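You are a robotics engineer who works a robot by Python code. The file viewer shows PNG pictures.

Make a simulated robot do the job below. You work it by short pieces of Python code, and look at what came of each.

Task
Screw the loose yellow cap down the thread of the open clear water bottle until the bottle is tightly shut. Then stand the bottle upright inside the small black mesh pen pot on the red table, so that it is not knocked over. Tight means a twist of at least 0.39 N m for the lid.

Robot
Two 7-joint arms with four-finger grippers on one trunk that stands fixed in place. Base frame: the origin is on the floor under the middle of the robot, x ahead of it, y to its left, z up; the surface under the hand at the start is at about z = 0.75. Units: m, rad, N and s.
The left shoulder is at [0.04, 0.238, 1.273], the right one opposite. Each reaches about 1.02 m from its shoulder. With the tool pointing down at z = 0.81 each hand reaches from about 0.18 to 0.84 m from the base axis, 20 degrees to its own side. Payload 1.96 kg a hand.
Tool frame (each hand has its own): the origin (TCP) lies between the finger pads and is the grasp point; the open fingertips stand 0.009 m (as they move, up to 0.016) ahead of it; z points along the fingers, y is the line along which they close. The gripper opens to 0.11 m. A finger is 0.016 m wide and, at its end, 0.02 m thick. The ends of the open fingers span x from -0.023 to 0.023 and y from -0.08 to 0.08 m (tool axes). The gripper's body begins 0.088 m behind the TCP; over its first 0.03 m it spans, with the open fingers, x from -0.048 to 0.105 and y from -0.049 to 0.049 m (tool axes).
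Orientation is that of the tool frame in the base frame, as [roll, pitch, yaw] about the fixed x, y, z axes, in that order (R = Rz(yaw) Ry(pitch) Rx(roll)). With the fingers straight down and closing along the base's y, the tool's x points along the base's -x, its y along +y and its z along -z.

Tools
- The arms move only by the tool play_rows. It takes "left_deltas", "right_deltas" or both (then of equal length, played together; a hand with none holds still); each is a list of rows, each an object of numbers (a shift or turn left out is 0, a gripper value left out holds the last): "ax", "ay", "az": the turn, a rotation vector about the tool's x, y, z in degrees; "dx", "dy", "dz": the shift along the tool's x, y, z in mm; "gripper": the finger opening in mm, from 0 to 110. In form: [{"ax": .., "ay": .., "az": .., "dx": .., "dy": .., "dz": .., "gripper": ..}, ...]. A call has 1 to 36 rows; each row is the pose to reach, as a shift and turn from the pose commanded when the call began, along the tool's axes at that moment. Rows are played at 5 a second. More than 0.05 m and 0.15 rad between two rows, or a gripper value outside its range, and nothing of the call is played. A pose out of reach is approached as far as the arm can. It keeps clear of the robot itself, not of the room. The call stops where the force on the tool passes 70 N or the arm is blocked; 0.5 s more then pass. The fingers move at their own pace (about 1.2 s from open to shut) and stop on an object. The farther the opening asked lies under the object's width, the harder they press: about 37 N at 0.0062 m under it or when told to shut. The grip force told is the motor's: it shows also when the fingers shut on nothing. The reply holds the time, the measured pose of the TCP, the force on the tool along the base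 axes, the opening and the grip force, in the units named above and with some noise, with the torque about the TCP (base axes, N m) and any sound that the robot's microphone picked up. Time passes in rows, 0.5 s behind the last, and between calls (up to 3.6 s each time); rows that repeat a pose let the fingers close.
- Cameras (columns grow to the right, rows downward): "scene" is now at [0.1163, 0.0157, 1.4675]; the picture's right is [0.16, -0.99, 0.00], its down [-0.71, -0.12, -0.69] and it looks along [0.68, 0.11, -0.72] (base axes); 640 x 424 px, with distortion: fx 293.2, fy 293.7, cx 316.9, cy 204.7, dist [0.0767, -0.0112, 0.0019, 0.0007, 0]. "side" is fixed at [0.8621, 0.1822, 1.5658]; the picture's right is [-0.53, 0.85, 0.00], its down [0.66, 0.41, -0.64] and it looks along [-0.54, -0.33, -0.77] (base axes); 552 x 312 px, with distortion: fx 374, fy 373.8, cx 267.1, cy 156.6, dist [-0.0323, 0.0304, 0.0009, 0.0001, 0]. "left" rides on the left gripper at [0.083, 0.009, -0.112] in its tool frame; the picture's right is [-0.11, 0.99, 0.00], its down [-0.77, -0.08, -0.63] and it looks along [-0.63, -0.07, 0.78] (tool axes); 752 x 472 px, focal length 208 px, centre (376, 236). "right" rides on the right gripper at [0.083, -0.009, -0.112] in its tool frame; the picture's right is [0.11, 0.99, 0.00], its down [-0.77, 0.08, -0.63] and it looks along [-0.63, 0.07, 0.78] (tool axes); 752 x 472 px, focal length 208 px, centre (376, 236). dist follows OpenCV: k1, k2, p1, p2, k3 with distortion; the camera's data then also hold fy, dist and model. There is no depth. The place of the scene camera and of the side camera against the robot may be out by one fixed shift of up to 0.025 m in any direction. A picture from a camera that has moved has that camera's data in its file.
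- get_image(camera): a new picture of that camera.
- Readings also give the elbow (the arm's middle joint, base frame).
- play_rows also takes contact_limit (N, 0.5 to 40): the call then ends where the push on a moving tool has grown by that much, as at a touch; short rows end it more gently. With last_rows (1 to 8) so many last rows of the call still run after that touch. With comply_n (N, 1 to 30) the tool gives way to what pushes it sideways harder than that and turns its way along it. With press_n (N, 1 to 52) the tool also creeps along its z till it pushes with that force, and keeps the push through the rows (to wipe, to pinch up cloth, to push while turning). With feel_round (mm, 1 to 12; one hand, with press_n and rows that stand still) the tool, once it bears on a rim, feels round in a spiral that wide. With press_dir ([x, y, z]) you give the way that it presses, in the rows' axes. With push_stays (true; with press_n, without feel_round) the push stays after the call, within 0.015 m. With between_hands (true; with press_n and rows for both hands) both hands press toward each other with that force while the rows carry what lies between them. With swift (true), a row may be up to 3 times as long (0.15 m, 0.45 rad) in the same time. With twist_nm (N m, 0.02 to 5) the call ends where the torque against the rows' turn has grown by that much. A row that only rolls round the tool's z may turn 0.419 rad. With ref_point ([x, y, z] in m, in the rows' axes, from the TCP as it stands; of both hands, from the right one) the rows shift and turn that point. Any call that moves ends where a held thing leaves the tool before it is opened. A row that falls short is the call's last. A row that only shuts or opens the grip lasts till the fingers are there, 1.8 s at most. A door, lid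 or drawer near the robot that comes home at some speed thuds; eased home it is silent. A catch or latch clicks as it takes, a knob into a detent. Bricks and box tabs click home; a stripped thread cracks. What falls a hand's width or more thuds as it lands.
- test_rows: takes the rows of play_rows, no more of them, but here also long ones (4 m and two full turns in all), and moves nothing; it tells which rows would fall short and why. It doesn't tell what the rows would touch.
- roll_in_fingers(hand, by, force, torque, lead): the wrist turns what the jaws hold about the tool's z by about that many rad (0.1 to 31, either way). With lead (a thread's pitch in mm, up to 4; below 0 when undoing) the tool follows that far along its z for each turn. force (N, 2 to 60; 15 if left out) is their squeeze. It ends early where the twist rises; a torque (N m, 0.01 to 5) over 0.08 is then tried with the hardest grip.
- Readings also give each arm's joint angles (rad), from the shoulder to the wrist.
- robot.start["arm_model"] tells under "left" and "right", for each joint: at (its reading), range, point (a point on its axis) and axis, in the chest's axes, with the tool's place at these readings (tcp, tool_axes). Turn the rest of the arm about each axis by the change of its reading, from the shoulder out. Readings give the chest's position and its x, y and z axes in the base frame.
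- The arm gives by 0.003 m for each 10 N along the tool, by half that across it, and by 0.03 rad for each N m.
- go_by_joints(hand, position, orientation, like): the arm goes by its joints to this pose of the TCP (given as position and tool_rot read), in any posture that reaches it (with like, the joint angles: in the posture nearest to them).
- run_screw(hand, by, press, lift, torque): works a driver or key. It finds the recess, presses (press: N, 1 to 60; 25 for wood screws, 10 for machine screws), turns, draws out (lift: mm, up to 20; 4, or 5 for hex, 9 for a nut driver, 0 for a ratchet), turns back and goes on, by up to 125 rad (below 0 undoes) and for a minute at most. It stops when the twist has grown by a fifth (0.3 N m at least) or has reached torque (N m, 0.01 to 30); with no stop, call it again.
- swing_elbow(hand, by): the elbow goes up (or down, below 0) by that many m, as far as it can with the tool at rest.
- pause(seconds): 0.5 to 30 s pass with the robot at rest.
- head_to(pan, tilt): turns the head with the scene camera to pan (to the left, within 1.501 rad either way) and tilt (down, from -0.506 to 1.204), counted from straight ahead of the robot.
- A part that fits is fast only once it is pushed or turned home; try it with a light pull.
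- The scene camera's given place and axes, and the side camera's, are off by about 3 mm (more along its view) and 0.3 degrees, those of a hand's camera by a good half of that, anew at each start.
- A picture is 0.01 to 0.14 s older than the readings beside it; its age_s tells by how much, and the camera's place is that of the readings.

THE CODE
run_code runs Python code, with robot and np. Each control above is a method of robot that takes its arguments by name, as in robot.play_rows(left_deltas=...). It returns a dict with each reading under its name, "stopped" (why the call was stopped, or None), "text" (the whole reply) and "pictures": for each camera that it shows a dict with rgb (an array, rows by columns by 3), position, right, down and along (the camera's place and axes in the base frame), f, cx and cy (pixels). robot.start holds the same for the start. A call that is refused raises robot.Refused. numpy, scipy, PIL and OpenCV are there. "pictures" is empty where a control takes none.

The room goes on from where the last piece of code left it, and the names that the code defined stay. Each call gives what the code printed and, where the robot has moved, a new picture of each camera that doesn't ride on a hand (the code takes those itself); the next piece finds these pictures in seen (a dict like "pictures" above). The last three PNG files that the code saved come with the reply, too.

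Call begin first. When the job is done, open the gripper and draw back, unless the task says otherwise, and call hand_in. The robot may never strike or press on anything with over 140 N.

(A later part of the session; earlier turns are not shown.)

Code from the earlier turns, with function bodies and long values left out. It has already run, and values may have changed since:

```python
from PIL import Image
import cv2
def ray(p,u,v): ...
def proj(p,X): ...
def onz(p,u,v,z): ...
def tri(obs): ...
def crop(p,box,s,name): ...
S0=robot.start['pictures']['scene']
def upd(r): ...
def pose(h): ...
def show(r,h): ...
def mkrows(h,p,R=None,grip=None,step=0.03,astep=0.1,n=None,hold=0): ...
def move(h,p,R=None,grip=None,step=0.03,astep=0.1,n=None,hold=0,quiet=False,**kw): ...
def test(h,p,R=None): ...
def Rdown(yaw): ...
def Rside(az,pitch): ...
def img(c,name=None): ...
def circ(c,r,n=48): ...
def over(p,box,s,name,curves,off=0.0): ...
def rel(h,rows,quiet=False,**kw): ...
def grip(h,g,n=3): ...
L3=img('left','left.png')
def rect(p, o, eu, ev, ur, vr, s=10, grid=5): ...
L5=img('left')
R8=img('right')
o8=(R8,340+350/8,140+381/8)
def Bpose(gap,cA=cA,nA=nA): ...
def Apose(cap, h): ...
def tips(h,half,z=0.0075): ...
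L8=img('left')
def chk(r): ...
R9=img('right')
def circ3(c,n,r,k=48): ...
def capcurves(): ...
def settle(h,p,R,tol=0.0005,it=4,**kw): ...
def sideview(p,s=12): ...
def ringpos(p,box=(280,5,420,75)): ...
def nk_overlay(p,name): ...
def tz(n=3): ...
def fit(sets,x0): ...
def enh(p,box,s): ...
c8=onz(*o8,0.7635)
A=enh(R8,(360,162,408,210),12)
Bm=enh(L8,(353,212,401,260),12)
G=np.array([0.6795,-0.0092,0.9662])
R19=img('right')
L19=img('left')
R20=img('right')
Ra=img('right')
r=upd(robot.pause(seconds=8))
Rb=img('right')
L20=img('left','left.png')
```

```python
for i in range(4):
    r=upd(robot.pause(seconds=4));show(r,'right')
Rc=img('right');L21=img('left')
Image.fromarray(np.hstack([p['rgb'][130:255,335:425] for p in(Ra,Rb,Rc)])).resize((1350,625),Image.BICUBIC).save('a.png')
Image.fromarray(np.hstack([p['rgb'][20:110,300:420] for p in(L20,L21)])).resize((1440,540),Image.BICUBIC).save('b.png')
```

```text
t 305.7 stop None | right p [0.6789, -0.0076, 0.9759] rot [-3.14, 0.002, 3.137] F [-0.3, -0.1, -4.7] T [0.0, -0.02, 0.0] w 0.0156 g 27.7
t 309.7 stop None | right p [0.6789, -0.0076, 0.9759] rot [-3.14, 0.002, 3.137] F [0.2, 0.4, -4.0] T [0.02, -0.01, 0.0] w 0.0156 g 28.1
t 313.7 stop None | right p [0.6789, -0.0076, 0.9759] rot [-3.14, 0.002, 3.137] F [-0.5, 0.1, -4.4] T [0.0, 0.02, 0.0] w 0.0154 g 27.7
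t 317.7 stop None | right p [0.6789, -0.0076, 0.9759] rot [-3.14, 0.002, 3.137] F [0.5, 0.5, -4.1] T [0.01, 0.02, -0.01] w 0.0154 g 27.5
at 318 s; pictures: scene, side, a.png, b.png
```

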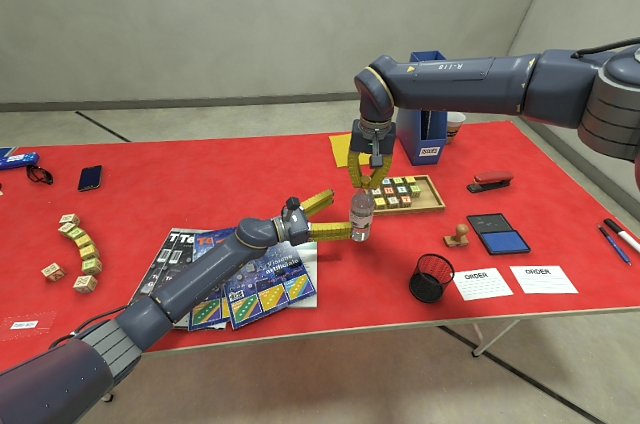

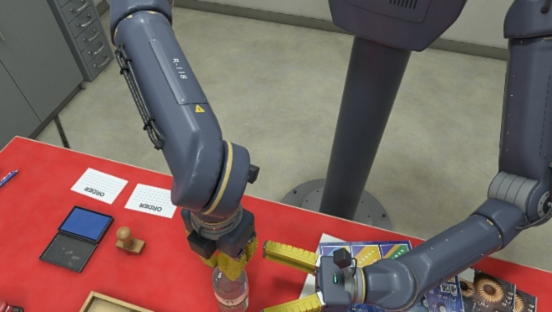

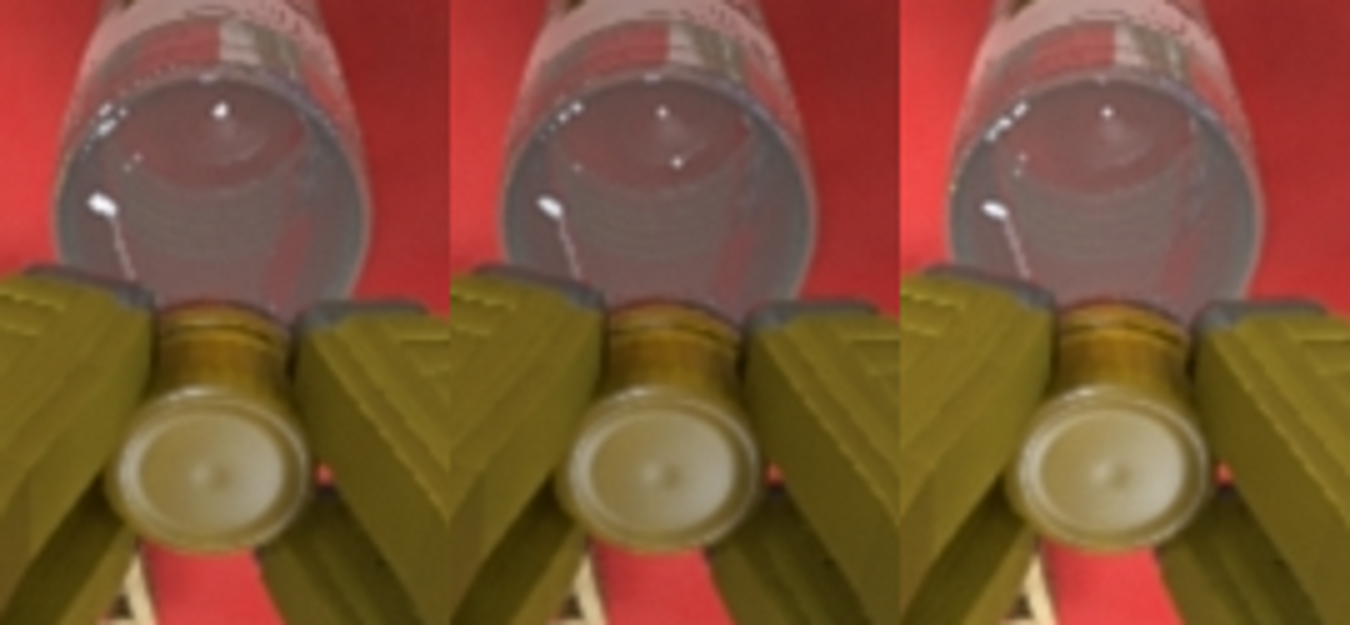

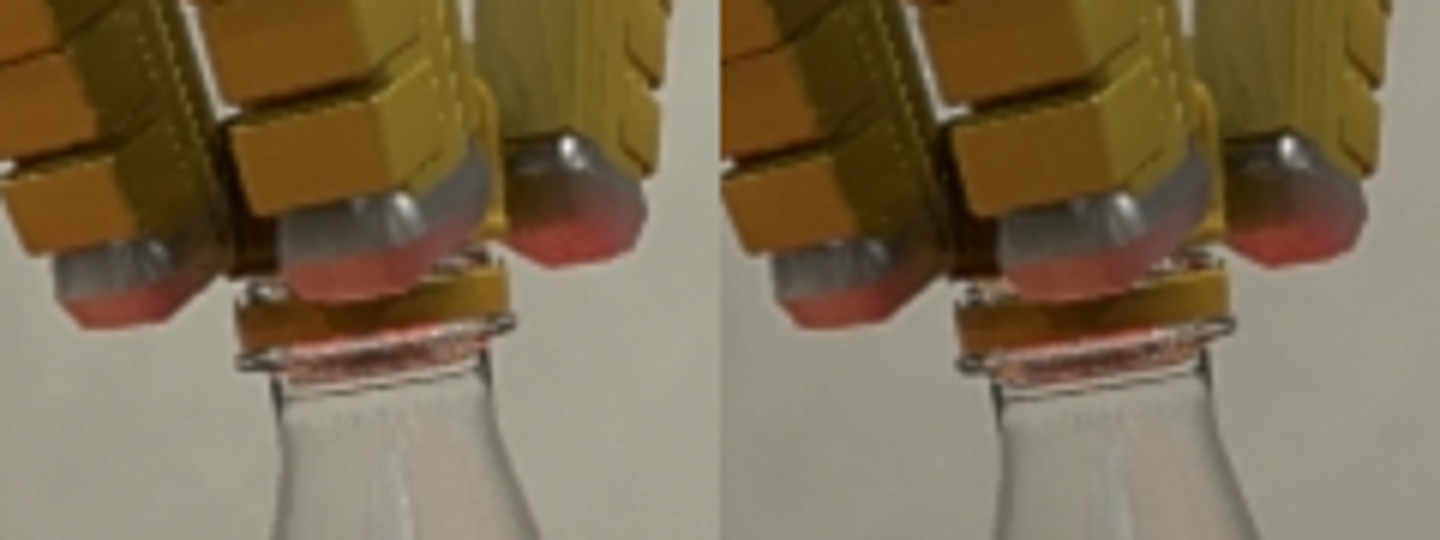

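```python
pl,_=pose('left')
r=move('left',[0.565,0.07,0.90],Rside(np.radians(-95),0),step=0.025,astep=0.12)
POT=np.array([0.5350,-0.1903])
chk(move('right',[0.679,-0.008,1.09],Rdown(np.pi),step=0.015))
chk(move('right',[POT[0],POT[1],1.09],Rdown(np.pi),step=0.016,hold=1))
chk(move('right',[POT[0],POT[1],1.078],Rdown(np.pi),step=0.005,hold=3))
R21=img('right');L22=img('left')
pr,_=pose('right');zb=pr[2]-0.2165
cs=[circ([pr[0],pr[1],zb+0.008],0.031),circ([POT[0],POT[1],0.8485],0.039),circ([pr[0],pr[1],zb+0.138],0.030)]
over(R21,(335,100,425,250),7,'a.png',cs)
u,v=proj(L22,[POT[0],POT[1],0.87])[0].astype(int)
over(L22,(u-55,v-110,u+55,v+70),6,'b.png',cs)
```

```text
t 319.4 stop None | left p [0.5663, 0.0711, 0.9007] rot [1.156, -1.57, 0.331] F [-0.2, -0.2, 0.1] T [-0.04, 0.01, 0.0] w 0.1007 g 0.8
t 321.5 stop None | right p [0.6797, -0.0083, 1.091] rot [-3.141, 0.0, -3.139] F [0.6, 0.4, -3.9] T [-0.03, 0.03, -0.02] w 0.0154 g 27.2
t 325.0 stop None | right p [0.5348, -0.1904, 1.0885] rot [-3.141, 0.0, -3.139] F [0.4, 0.1, -4.1] T [-0.02, -0.04, 0.02] w 0.0154 g 26.9
t 326.4 stop None | right p [0.5345, -0.1901, 1.0793] rot [3.141, 0.0, 3.137] F [-0.2, -0.1, -4.7] T [0.01, 0.0, 0.01] w 0.0154 g 27.0
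at 326 s; pictures: scene, side, a.png, b.png
```

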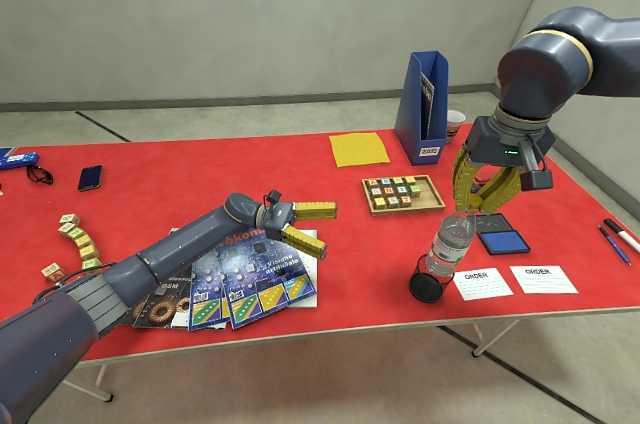

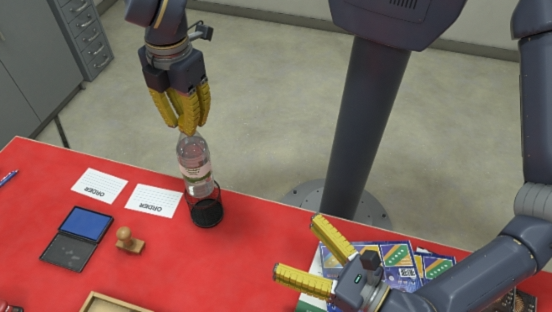

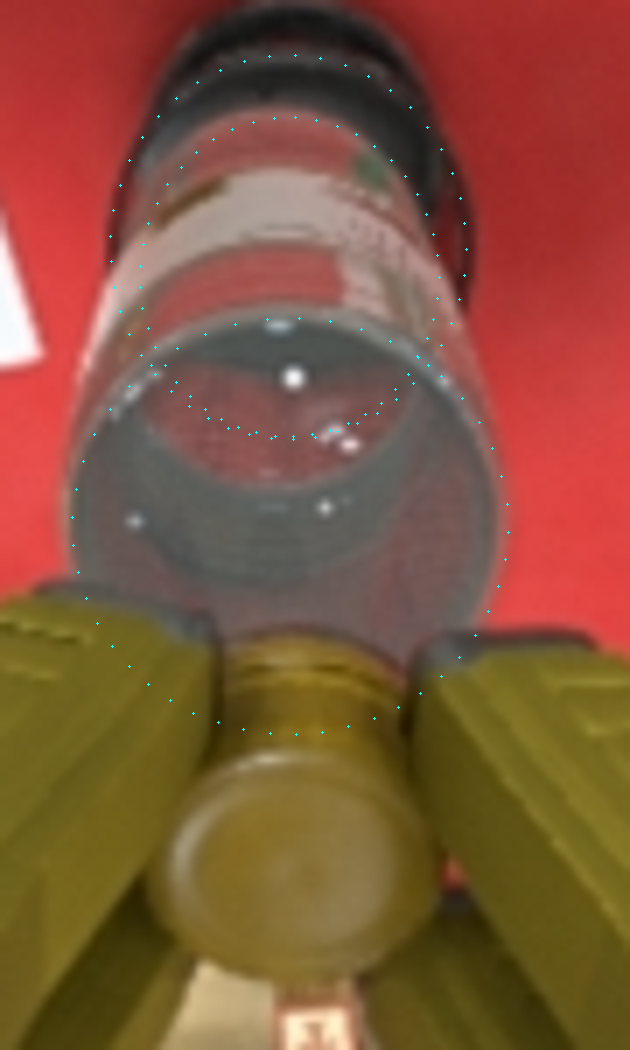

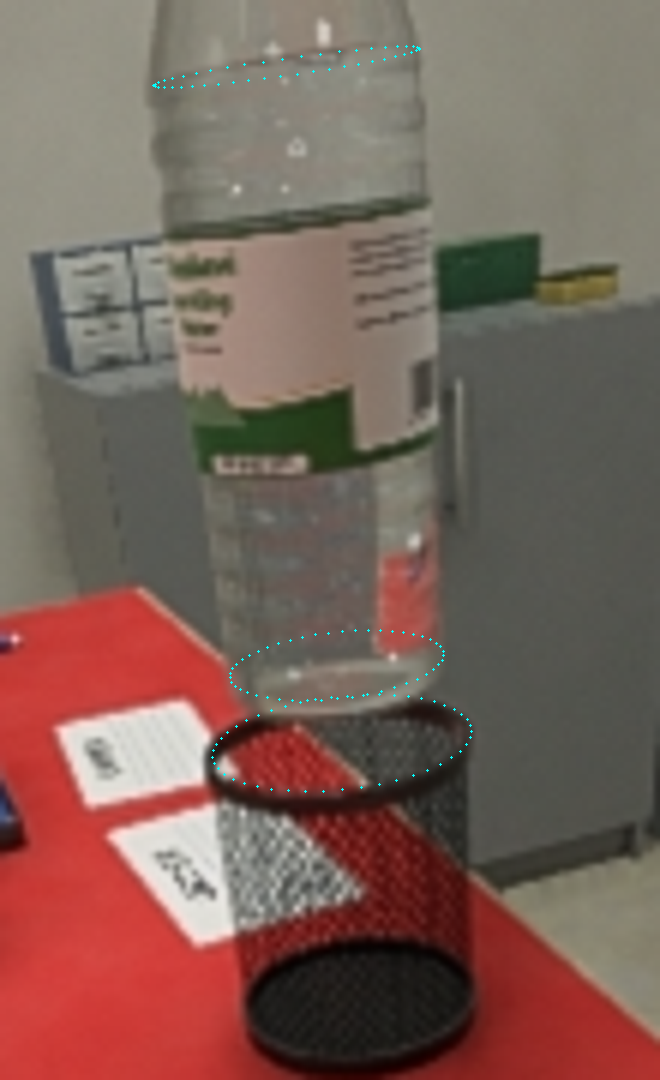

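```python
T=np.array([0.5347,-0.1878])
chk(move('right',[T[0],T[1],1.075],Rdown(np.pi),step=0.002,hold=1))
r=move('right',[T[0],T[1],1.035],Rdown(np.pi),step=0.003,contact_limit=2,hold=1)
R22=img('right');L23=img('left')
crop(R22,(335,100,425,250),7,'a.png');crop(L23,(u-55,v-110,u+55,v+70),6,'b.png')
```

```text
t 327.4 stop None | right p [0.5349, -0.1874, 1.0734] rot [3.141, 0.0, 3.137] F [-0.5, -0.4, -4.6] T [0.0, 0.0, 0.01] w 0.0154 g 27.3
t 330.4 stop None | right p [0.535, -0.1894, 1.035] rot [3.141, 0.0, -3.139] F [0.4, -0.8, -4.7] T [0.01, 0.01, 0.0] w 0.0154 g 27.3
at 330 s; pictures: scene, side, a.png, b.png
```

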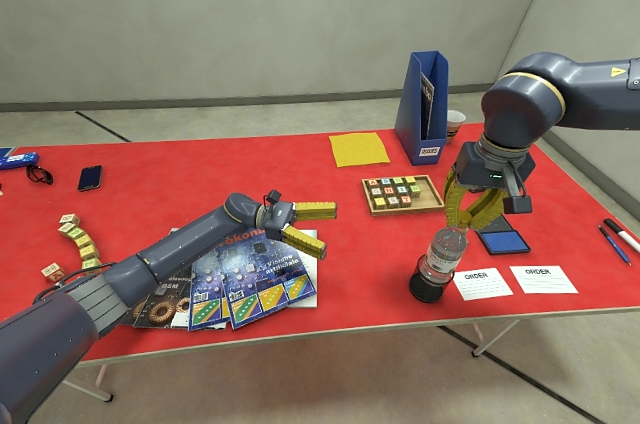

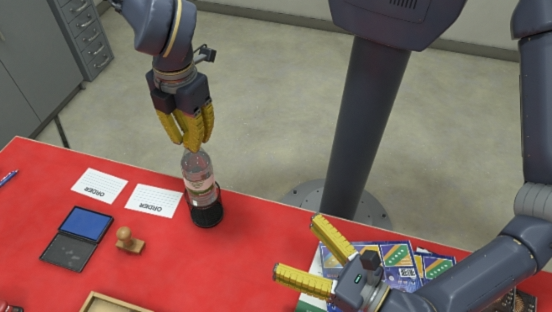

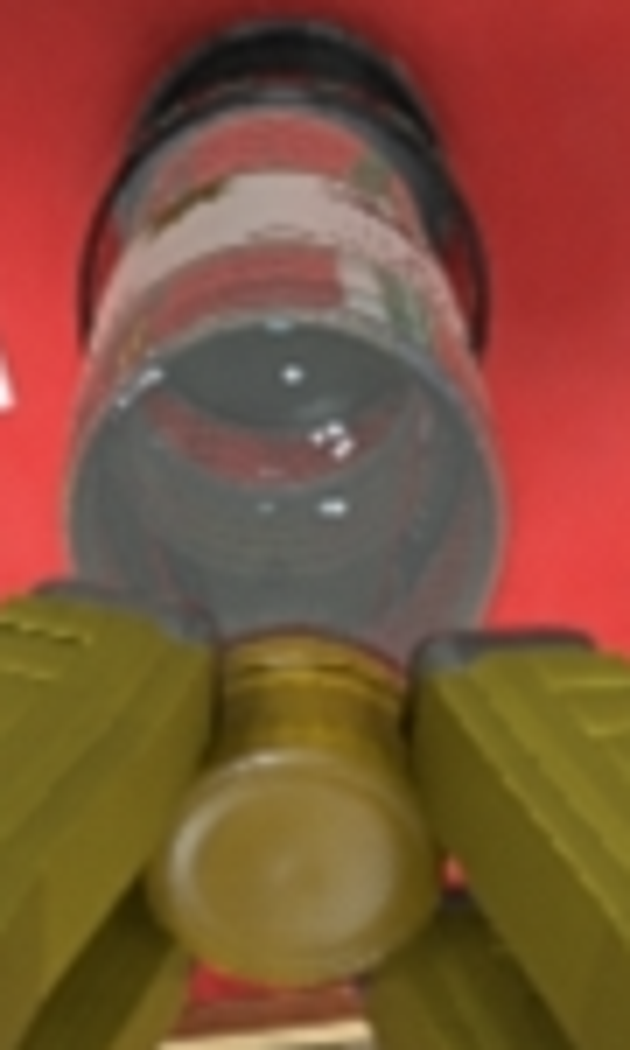

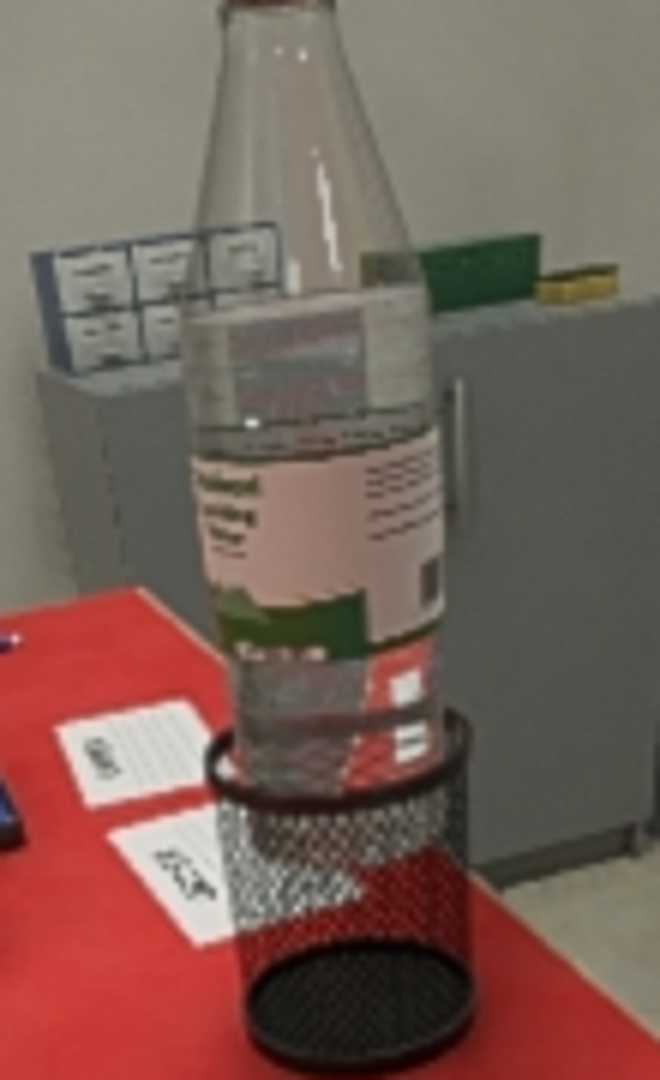

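```python
r=move('right',[T[0],T[1],0.980],Rdown(np.pi),step=0.004,contact_limit=2)
if not r['stopped']:
    r=move('right',[T[0],T[1],0.962],Rdown(np.pi),step=0.001,contact_limit=3.5)
r=upd(robot.pause(seconds=0.8));show(r,'right');print(r.get('right_mean force'))
L23=img('left');crop(L23,(u-55,v-110,u+55,v+70),6,'b.png')
```

```text
t 333.7 stop None | right p [0.5339, -0.1878, 0.9813] rot [3.141, 0.0, -3.139] F [-0.9, -0.1, -5.1] T [-0.01, 0.03, 0.02] w 0.0154 g 27.4
t 336.7 stop stopped in row 12 (right hand): the force on the tool changed by as much as was asked; the commanded pose now lies on the row's line, as far along as the tool got | right p [0.5341, -0.1865, 0.9716] rot [3.141, 0.0, -3.139] F [-0.3, -0.8, -2.5] T [0.0, -0.01, 0.0] w 0.0154 g 27.2
t 337.5 stop None | right p [0.5341, -0.1865, 0.9716] rot [3.141, 0.0, -3.139] F [0.1, -1.1, -3.7] T [-0.01, 0.04, 0.0] w 0.0154 g 26.9
[0.37, 0.34, -2.99]
at 337 s; pictures: scene, side, b.png
```

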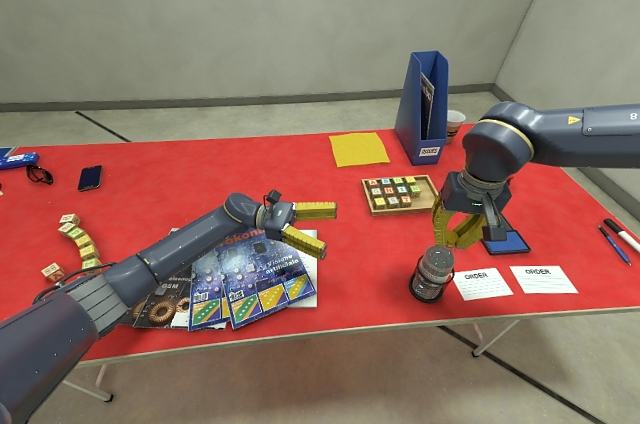

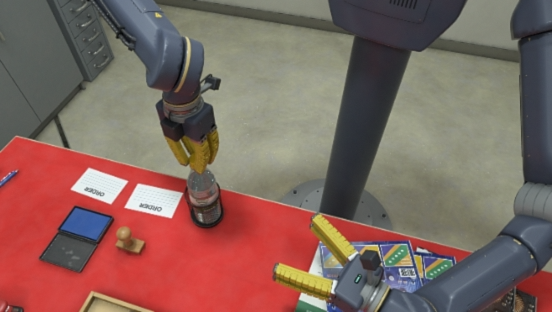

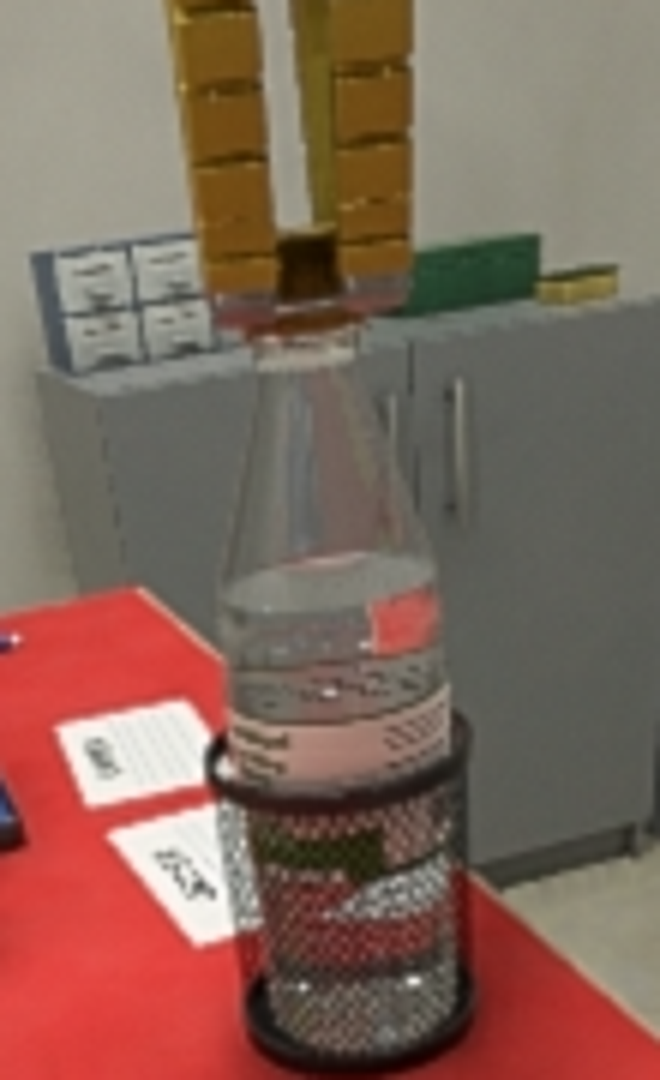

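```python
for k in range(3):
    r=rel('right',[{'dz':0.4},{'dz':0.8},{'dz':0.8},{'dz':0.8}]);fz=r['right_mean force'][2];print(fz)
    if fz>-1.0:break
if fz>-1.5:
    r=grip('right',24,4)
    r=grip('right',56,5)
    pr,_=pose('right')
    r=move('right',pr+[0,0,0.06],Rdown(np.pi),step=0.008,hold=1)
R23=img('right');crop(R23,(320,100,440,250),6,'a.png')
L23=img('left');crop(L23,(u-55,v-110,u+55,v+70),6,'b.png')
```

```text
t 338.3 stop None | right p [0.5341, -0.1851, 0.9712] rot [3.141, 0.0, -3.139] F [0.5, -0.6, -4.2] T [0.06, 0.03, 0.01] w 0.0154 g 26.9
-2.95
t 339.2 stop None | right p [0.5343, -0.1851, 0.971] rot [3.141, 0.0, -3.139] F [-0.4, 0.4, 2.5] T [0.03, 0.04, -0.02] w 0.0154 g 27.4
2.01
t 341.2 stop None | right p [0.5342, -0.1852, 0.9712] rot [3.141, 0.0, -3.139] F [0.2, -0.6, 0.4] T [-0.01, 0.01, -0.01] w 0.0256 g 4.1
t 342.9 stop None | right p [0.5342, -0.1852, 0.9712] rot [3.141, 0.0, -3.139] F [0.0, -0.1, -1.0] T [0.02, 0.0, 0.01] w 0.0565 g 2.7
t 344.9 stop None | right p [0.5333, -0.1866, 1.0309] rot [3.141, 0.001, 3.138] F [-0.1, 0.4, -0.6] T [0.02, -0.01, 0.02] w 0.0565 g 2.7
at 345 s; pictures: scene, side, a.png, b.png
```

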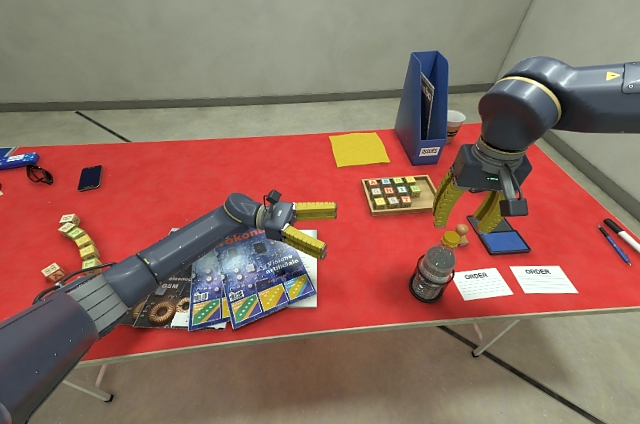

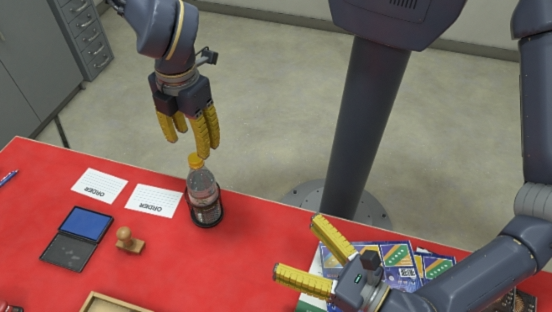

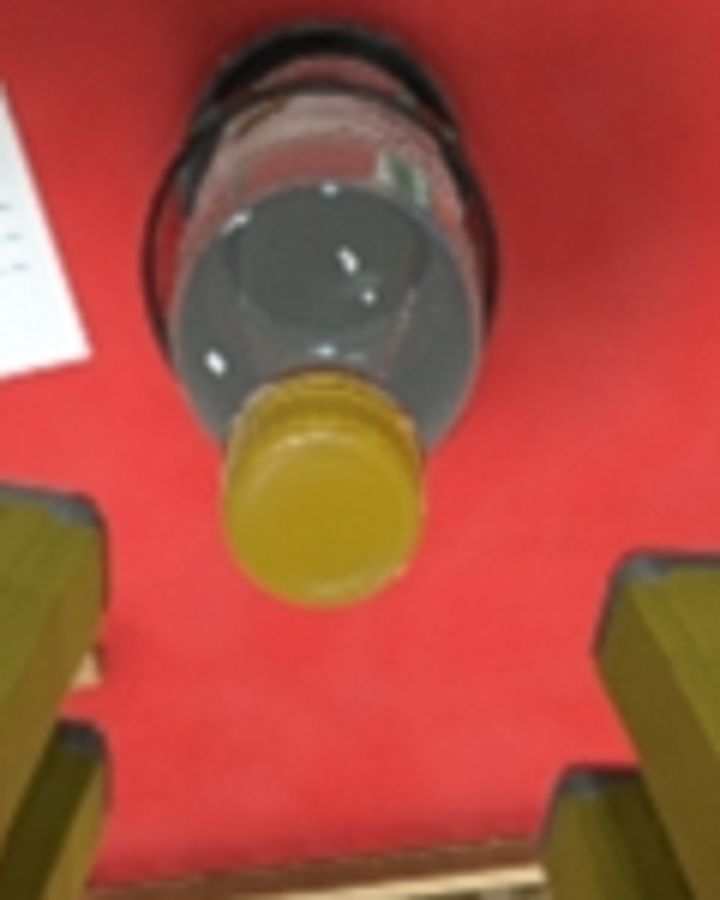

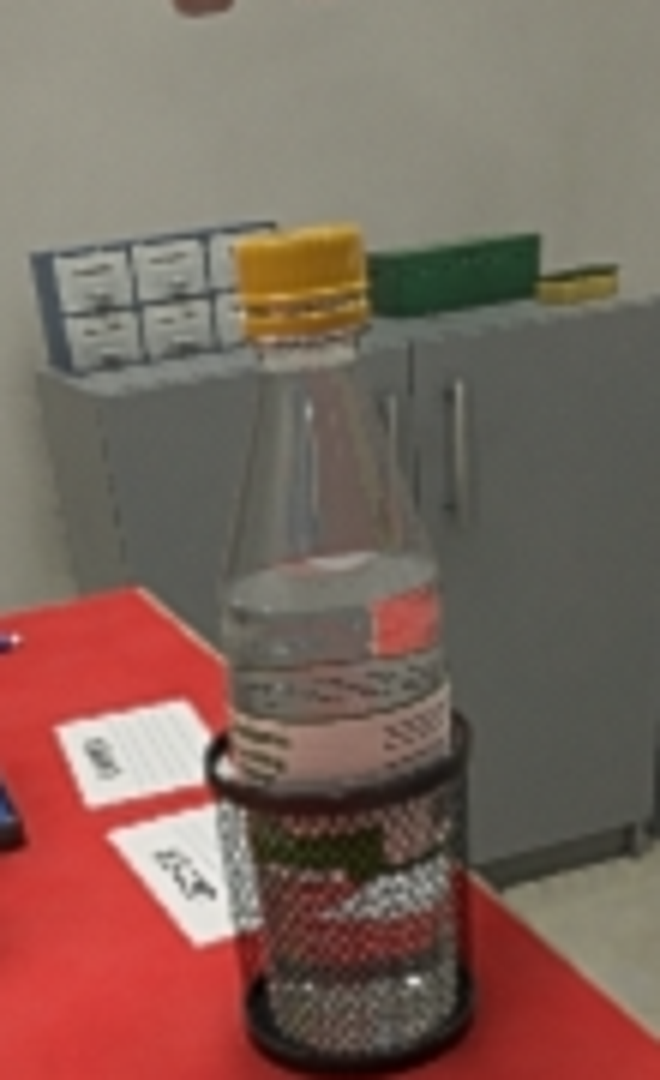

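```python
r=move('right',[0.53,-0.19,1.10],Rdown(np.pi),grip=110,step=0.02)
r=move('right',[0.45,-0.28,1.19],Rdown(np.pi),step=0.03)
r=move('left',[0.54,0.17,1.05],Rside(np.radians(-80),0),grip=110,step=0.025)
r=upd(robot.pause(seconds=3))
S1=img('scene');D1=img('side')
Image.fromarray(np.vstack([S0['rgb'][40:350],S1['rgb'][40:350]])).resize((1280,1240),Image.BICUBIC).save('a.png')
Lf=img('left','left.png')
```

```text
t 346.0 stop None | right p [0.5308, -0.1897, 1.1005] rot [3.137, 0.003, -3.139] F [0.1, -0.2, 0.2] T [-0.02, -0.04, 0.01] w 0.1099 g 0.8
t 347.6 stop None | right p [0.4492, -0.2804, 1.1897] rot [-3.139, -0.002, -3.138] F [-0.7, -0.1, -0.1] T [-0.02, 0.02, -0.01] w 0.1099 g 0.2
t 349.7 stop None | left p [0.539, 0.1717, 1.0513] rot [3.03, -1.567, -1.292] F [-0.1, 0.9, 0.1] T [0.0, 0.01, 0.05] w 0.11 g 0.1
at 353 s; pictures: scene, side, a.png, left.png
```

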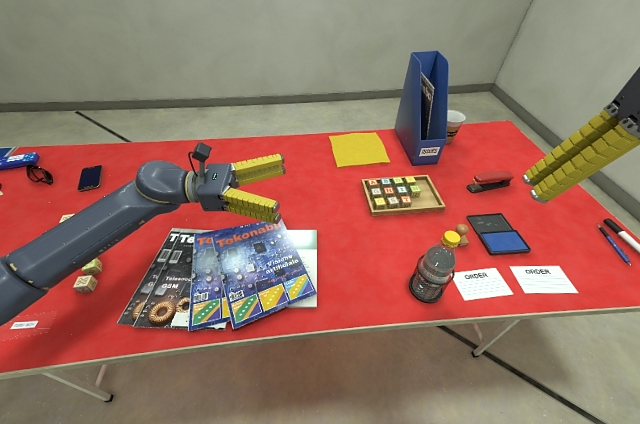

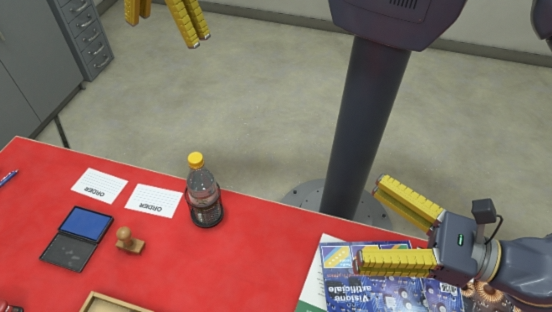

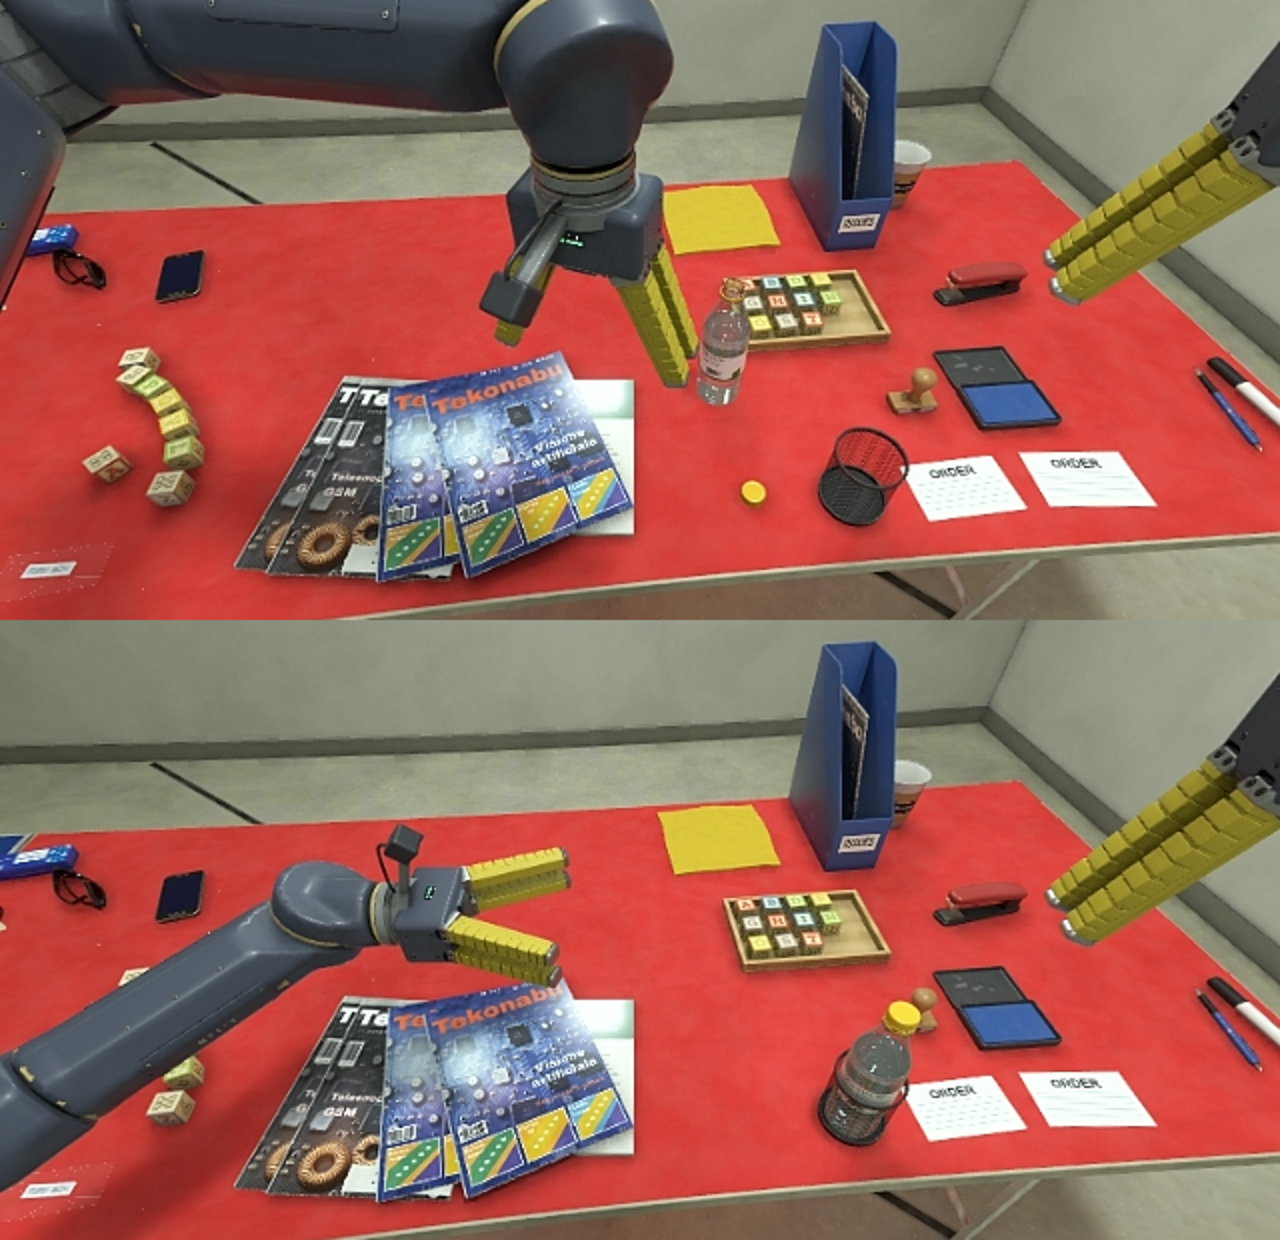

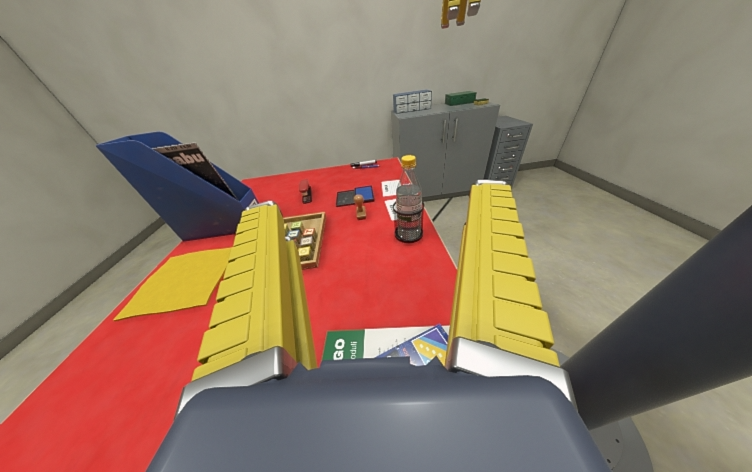

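Request:
hand_in()

```text
Handed in.
```

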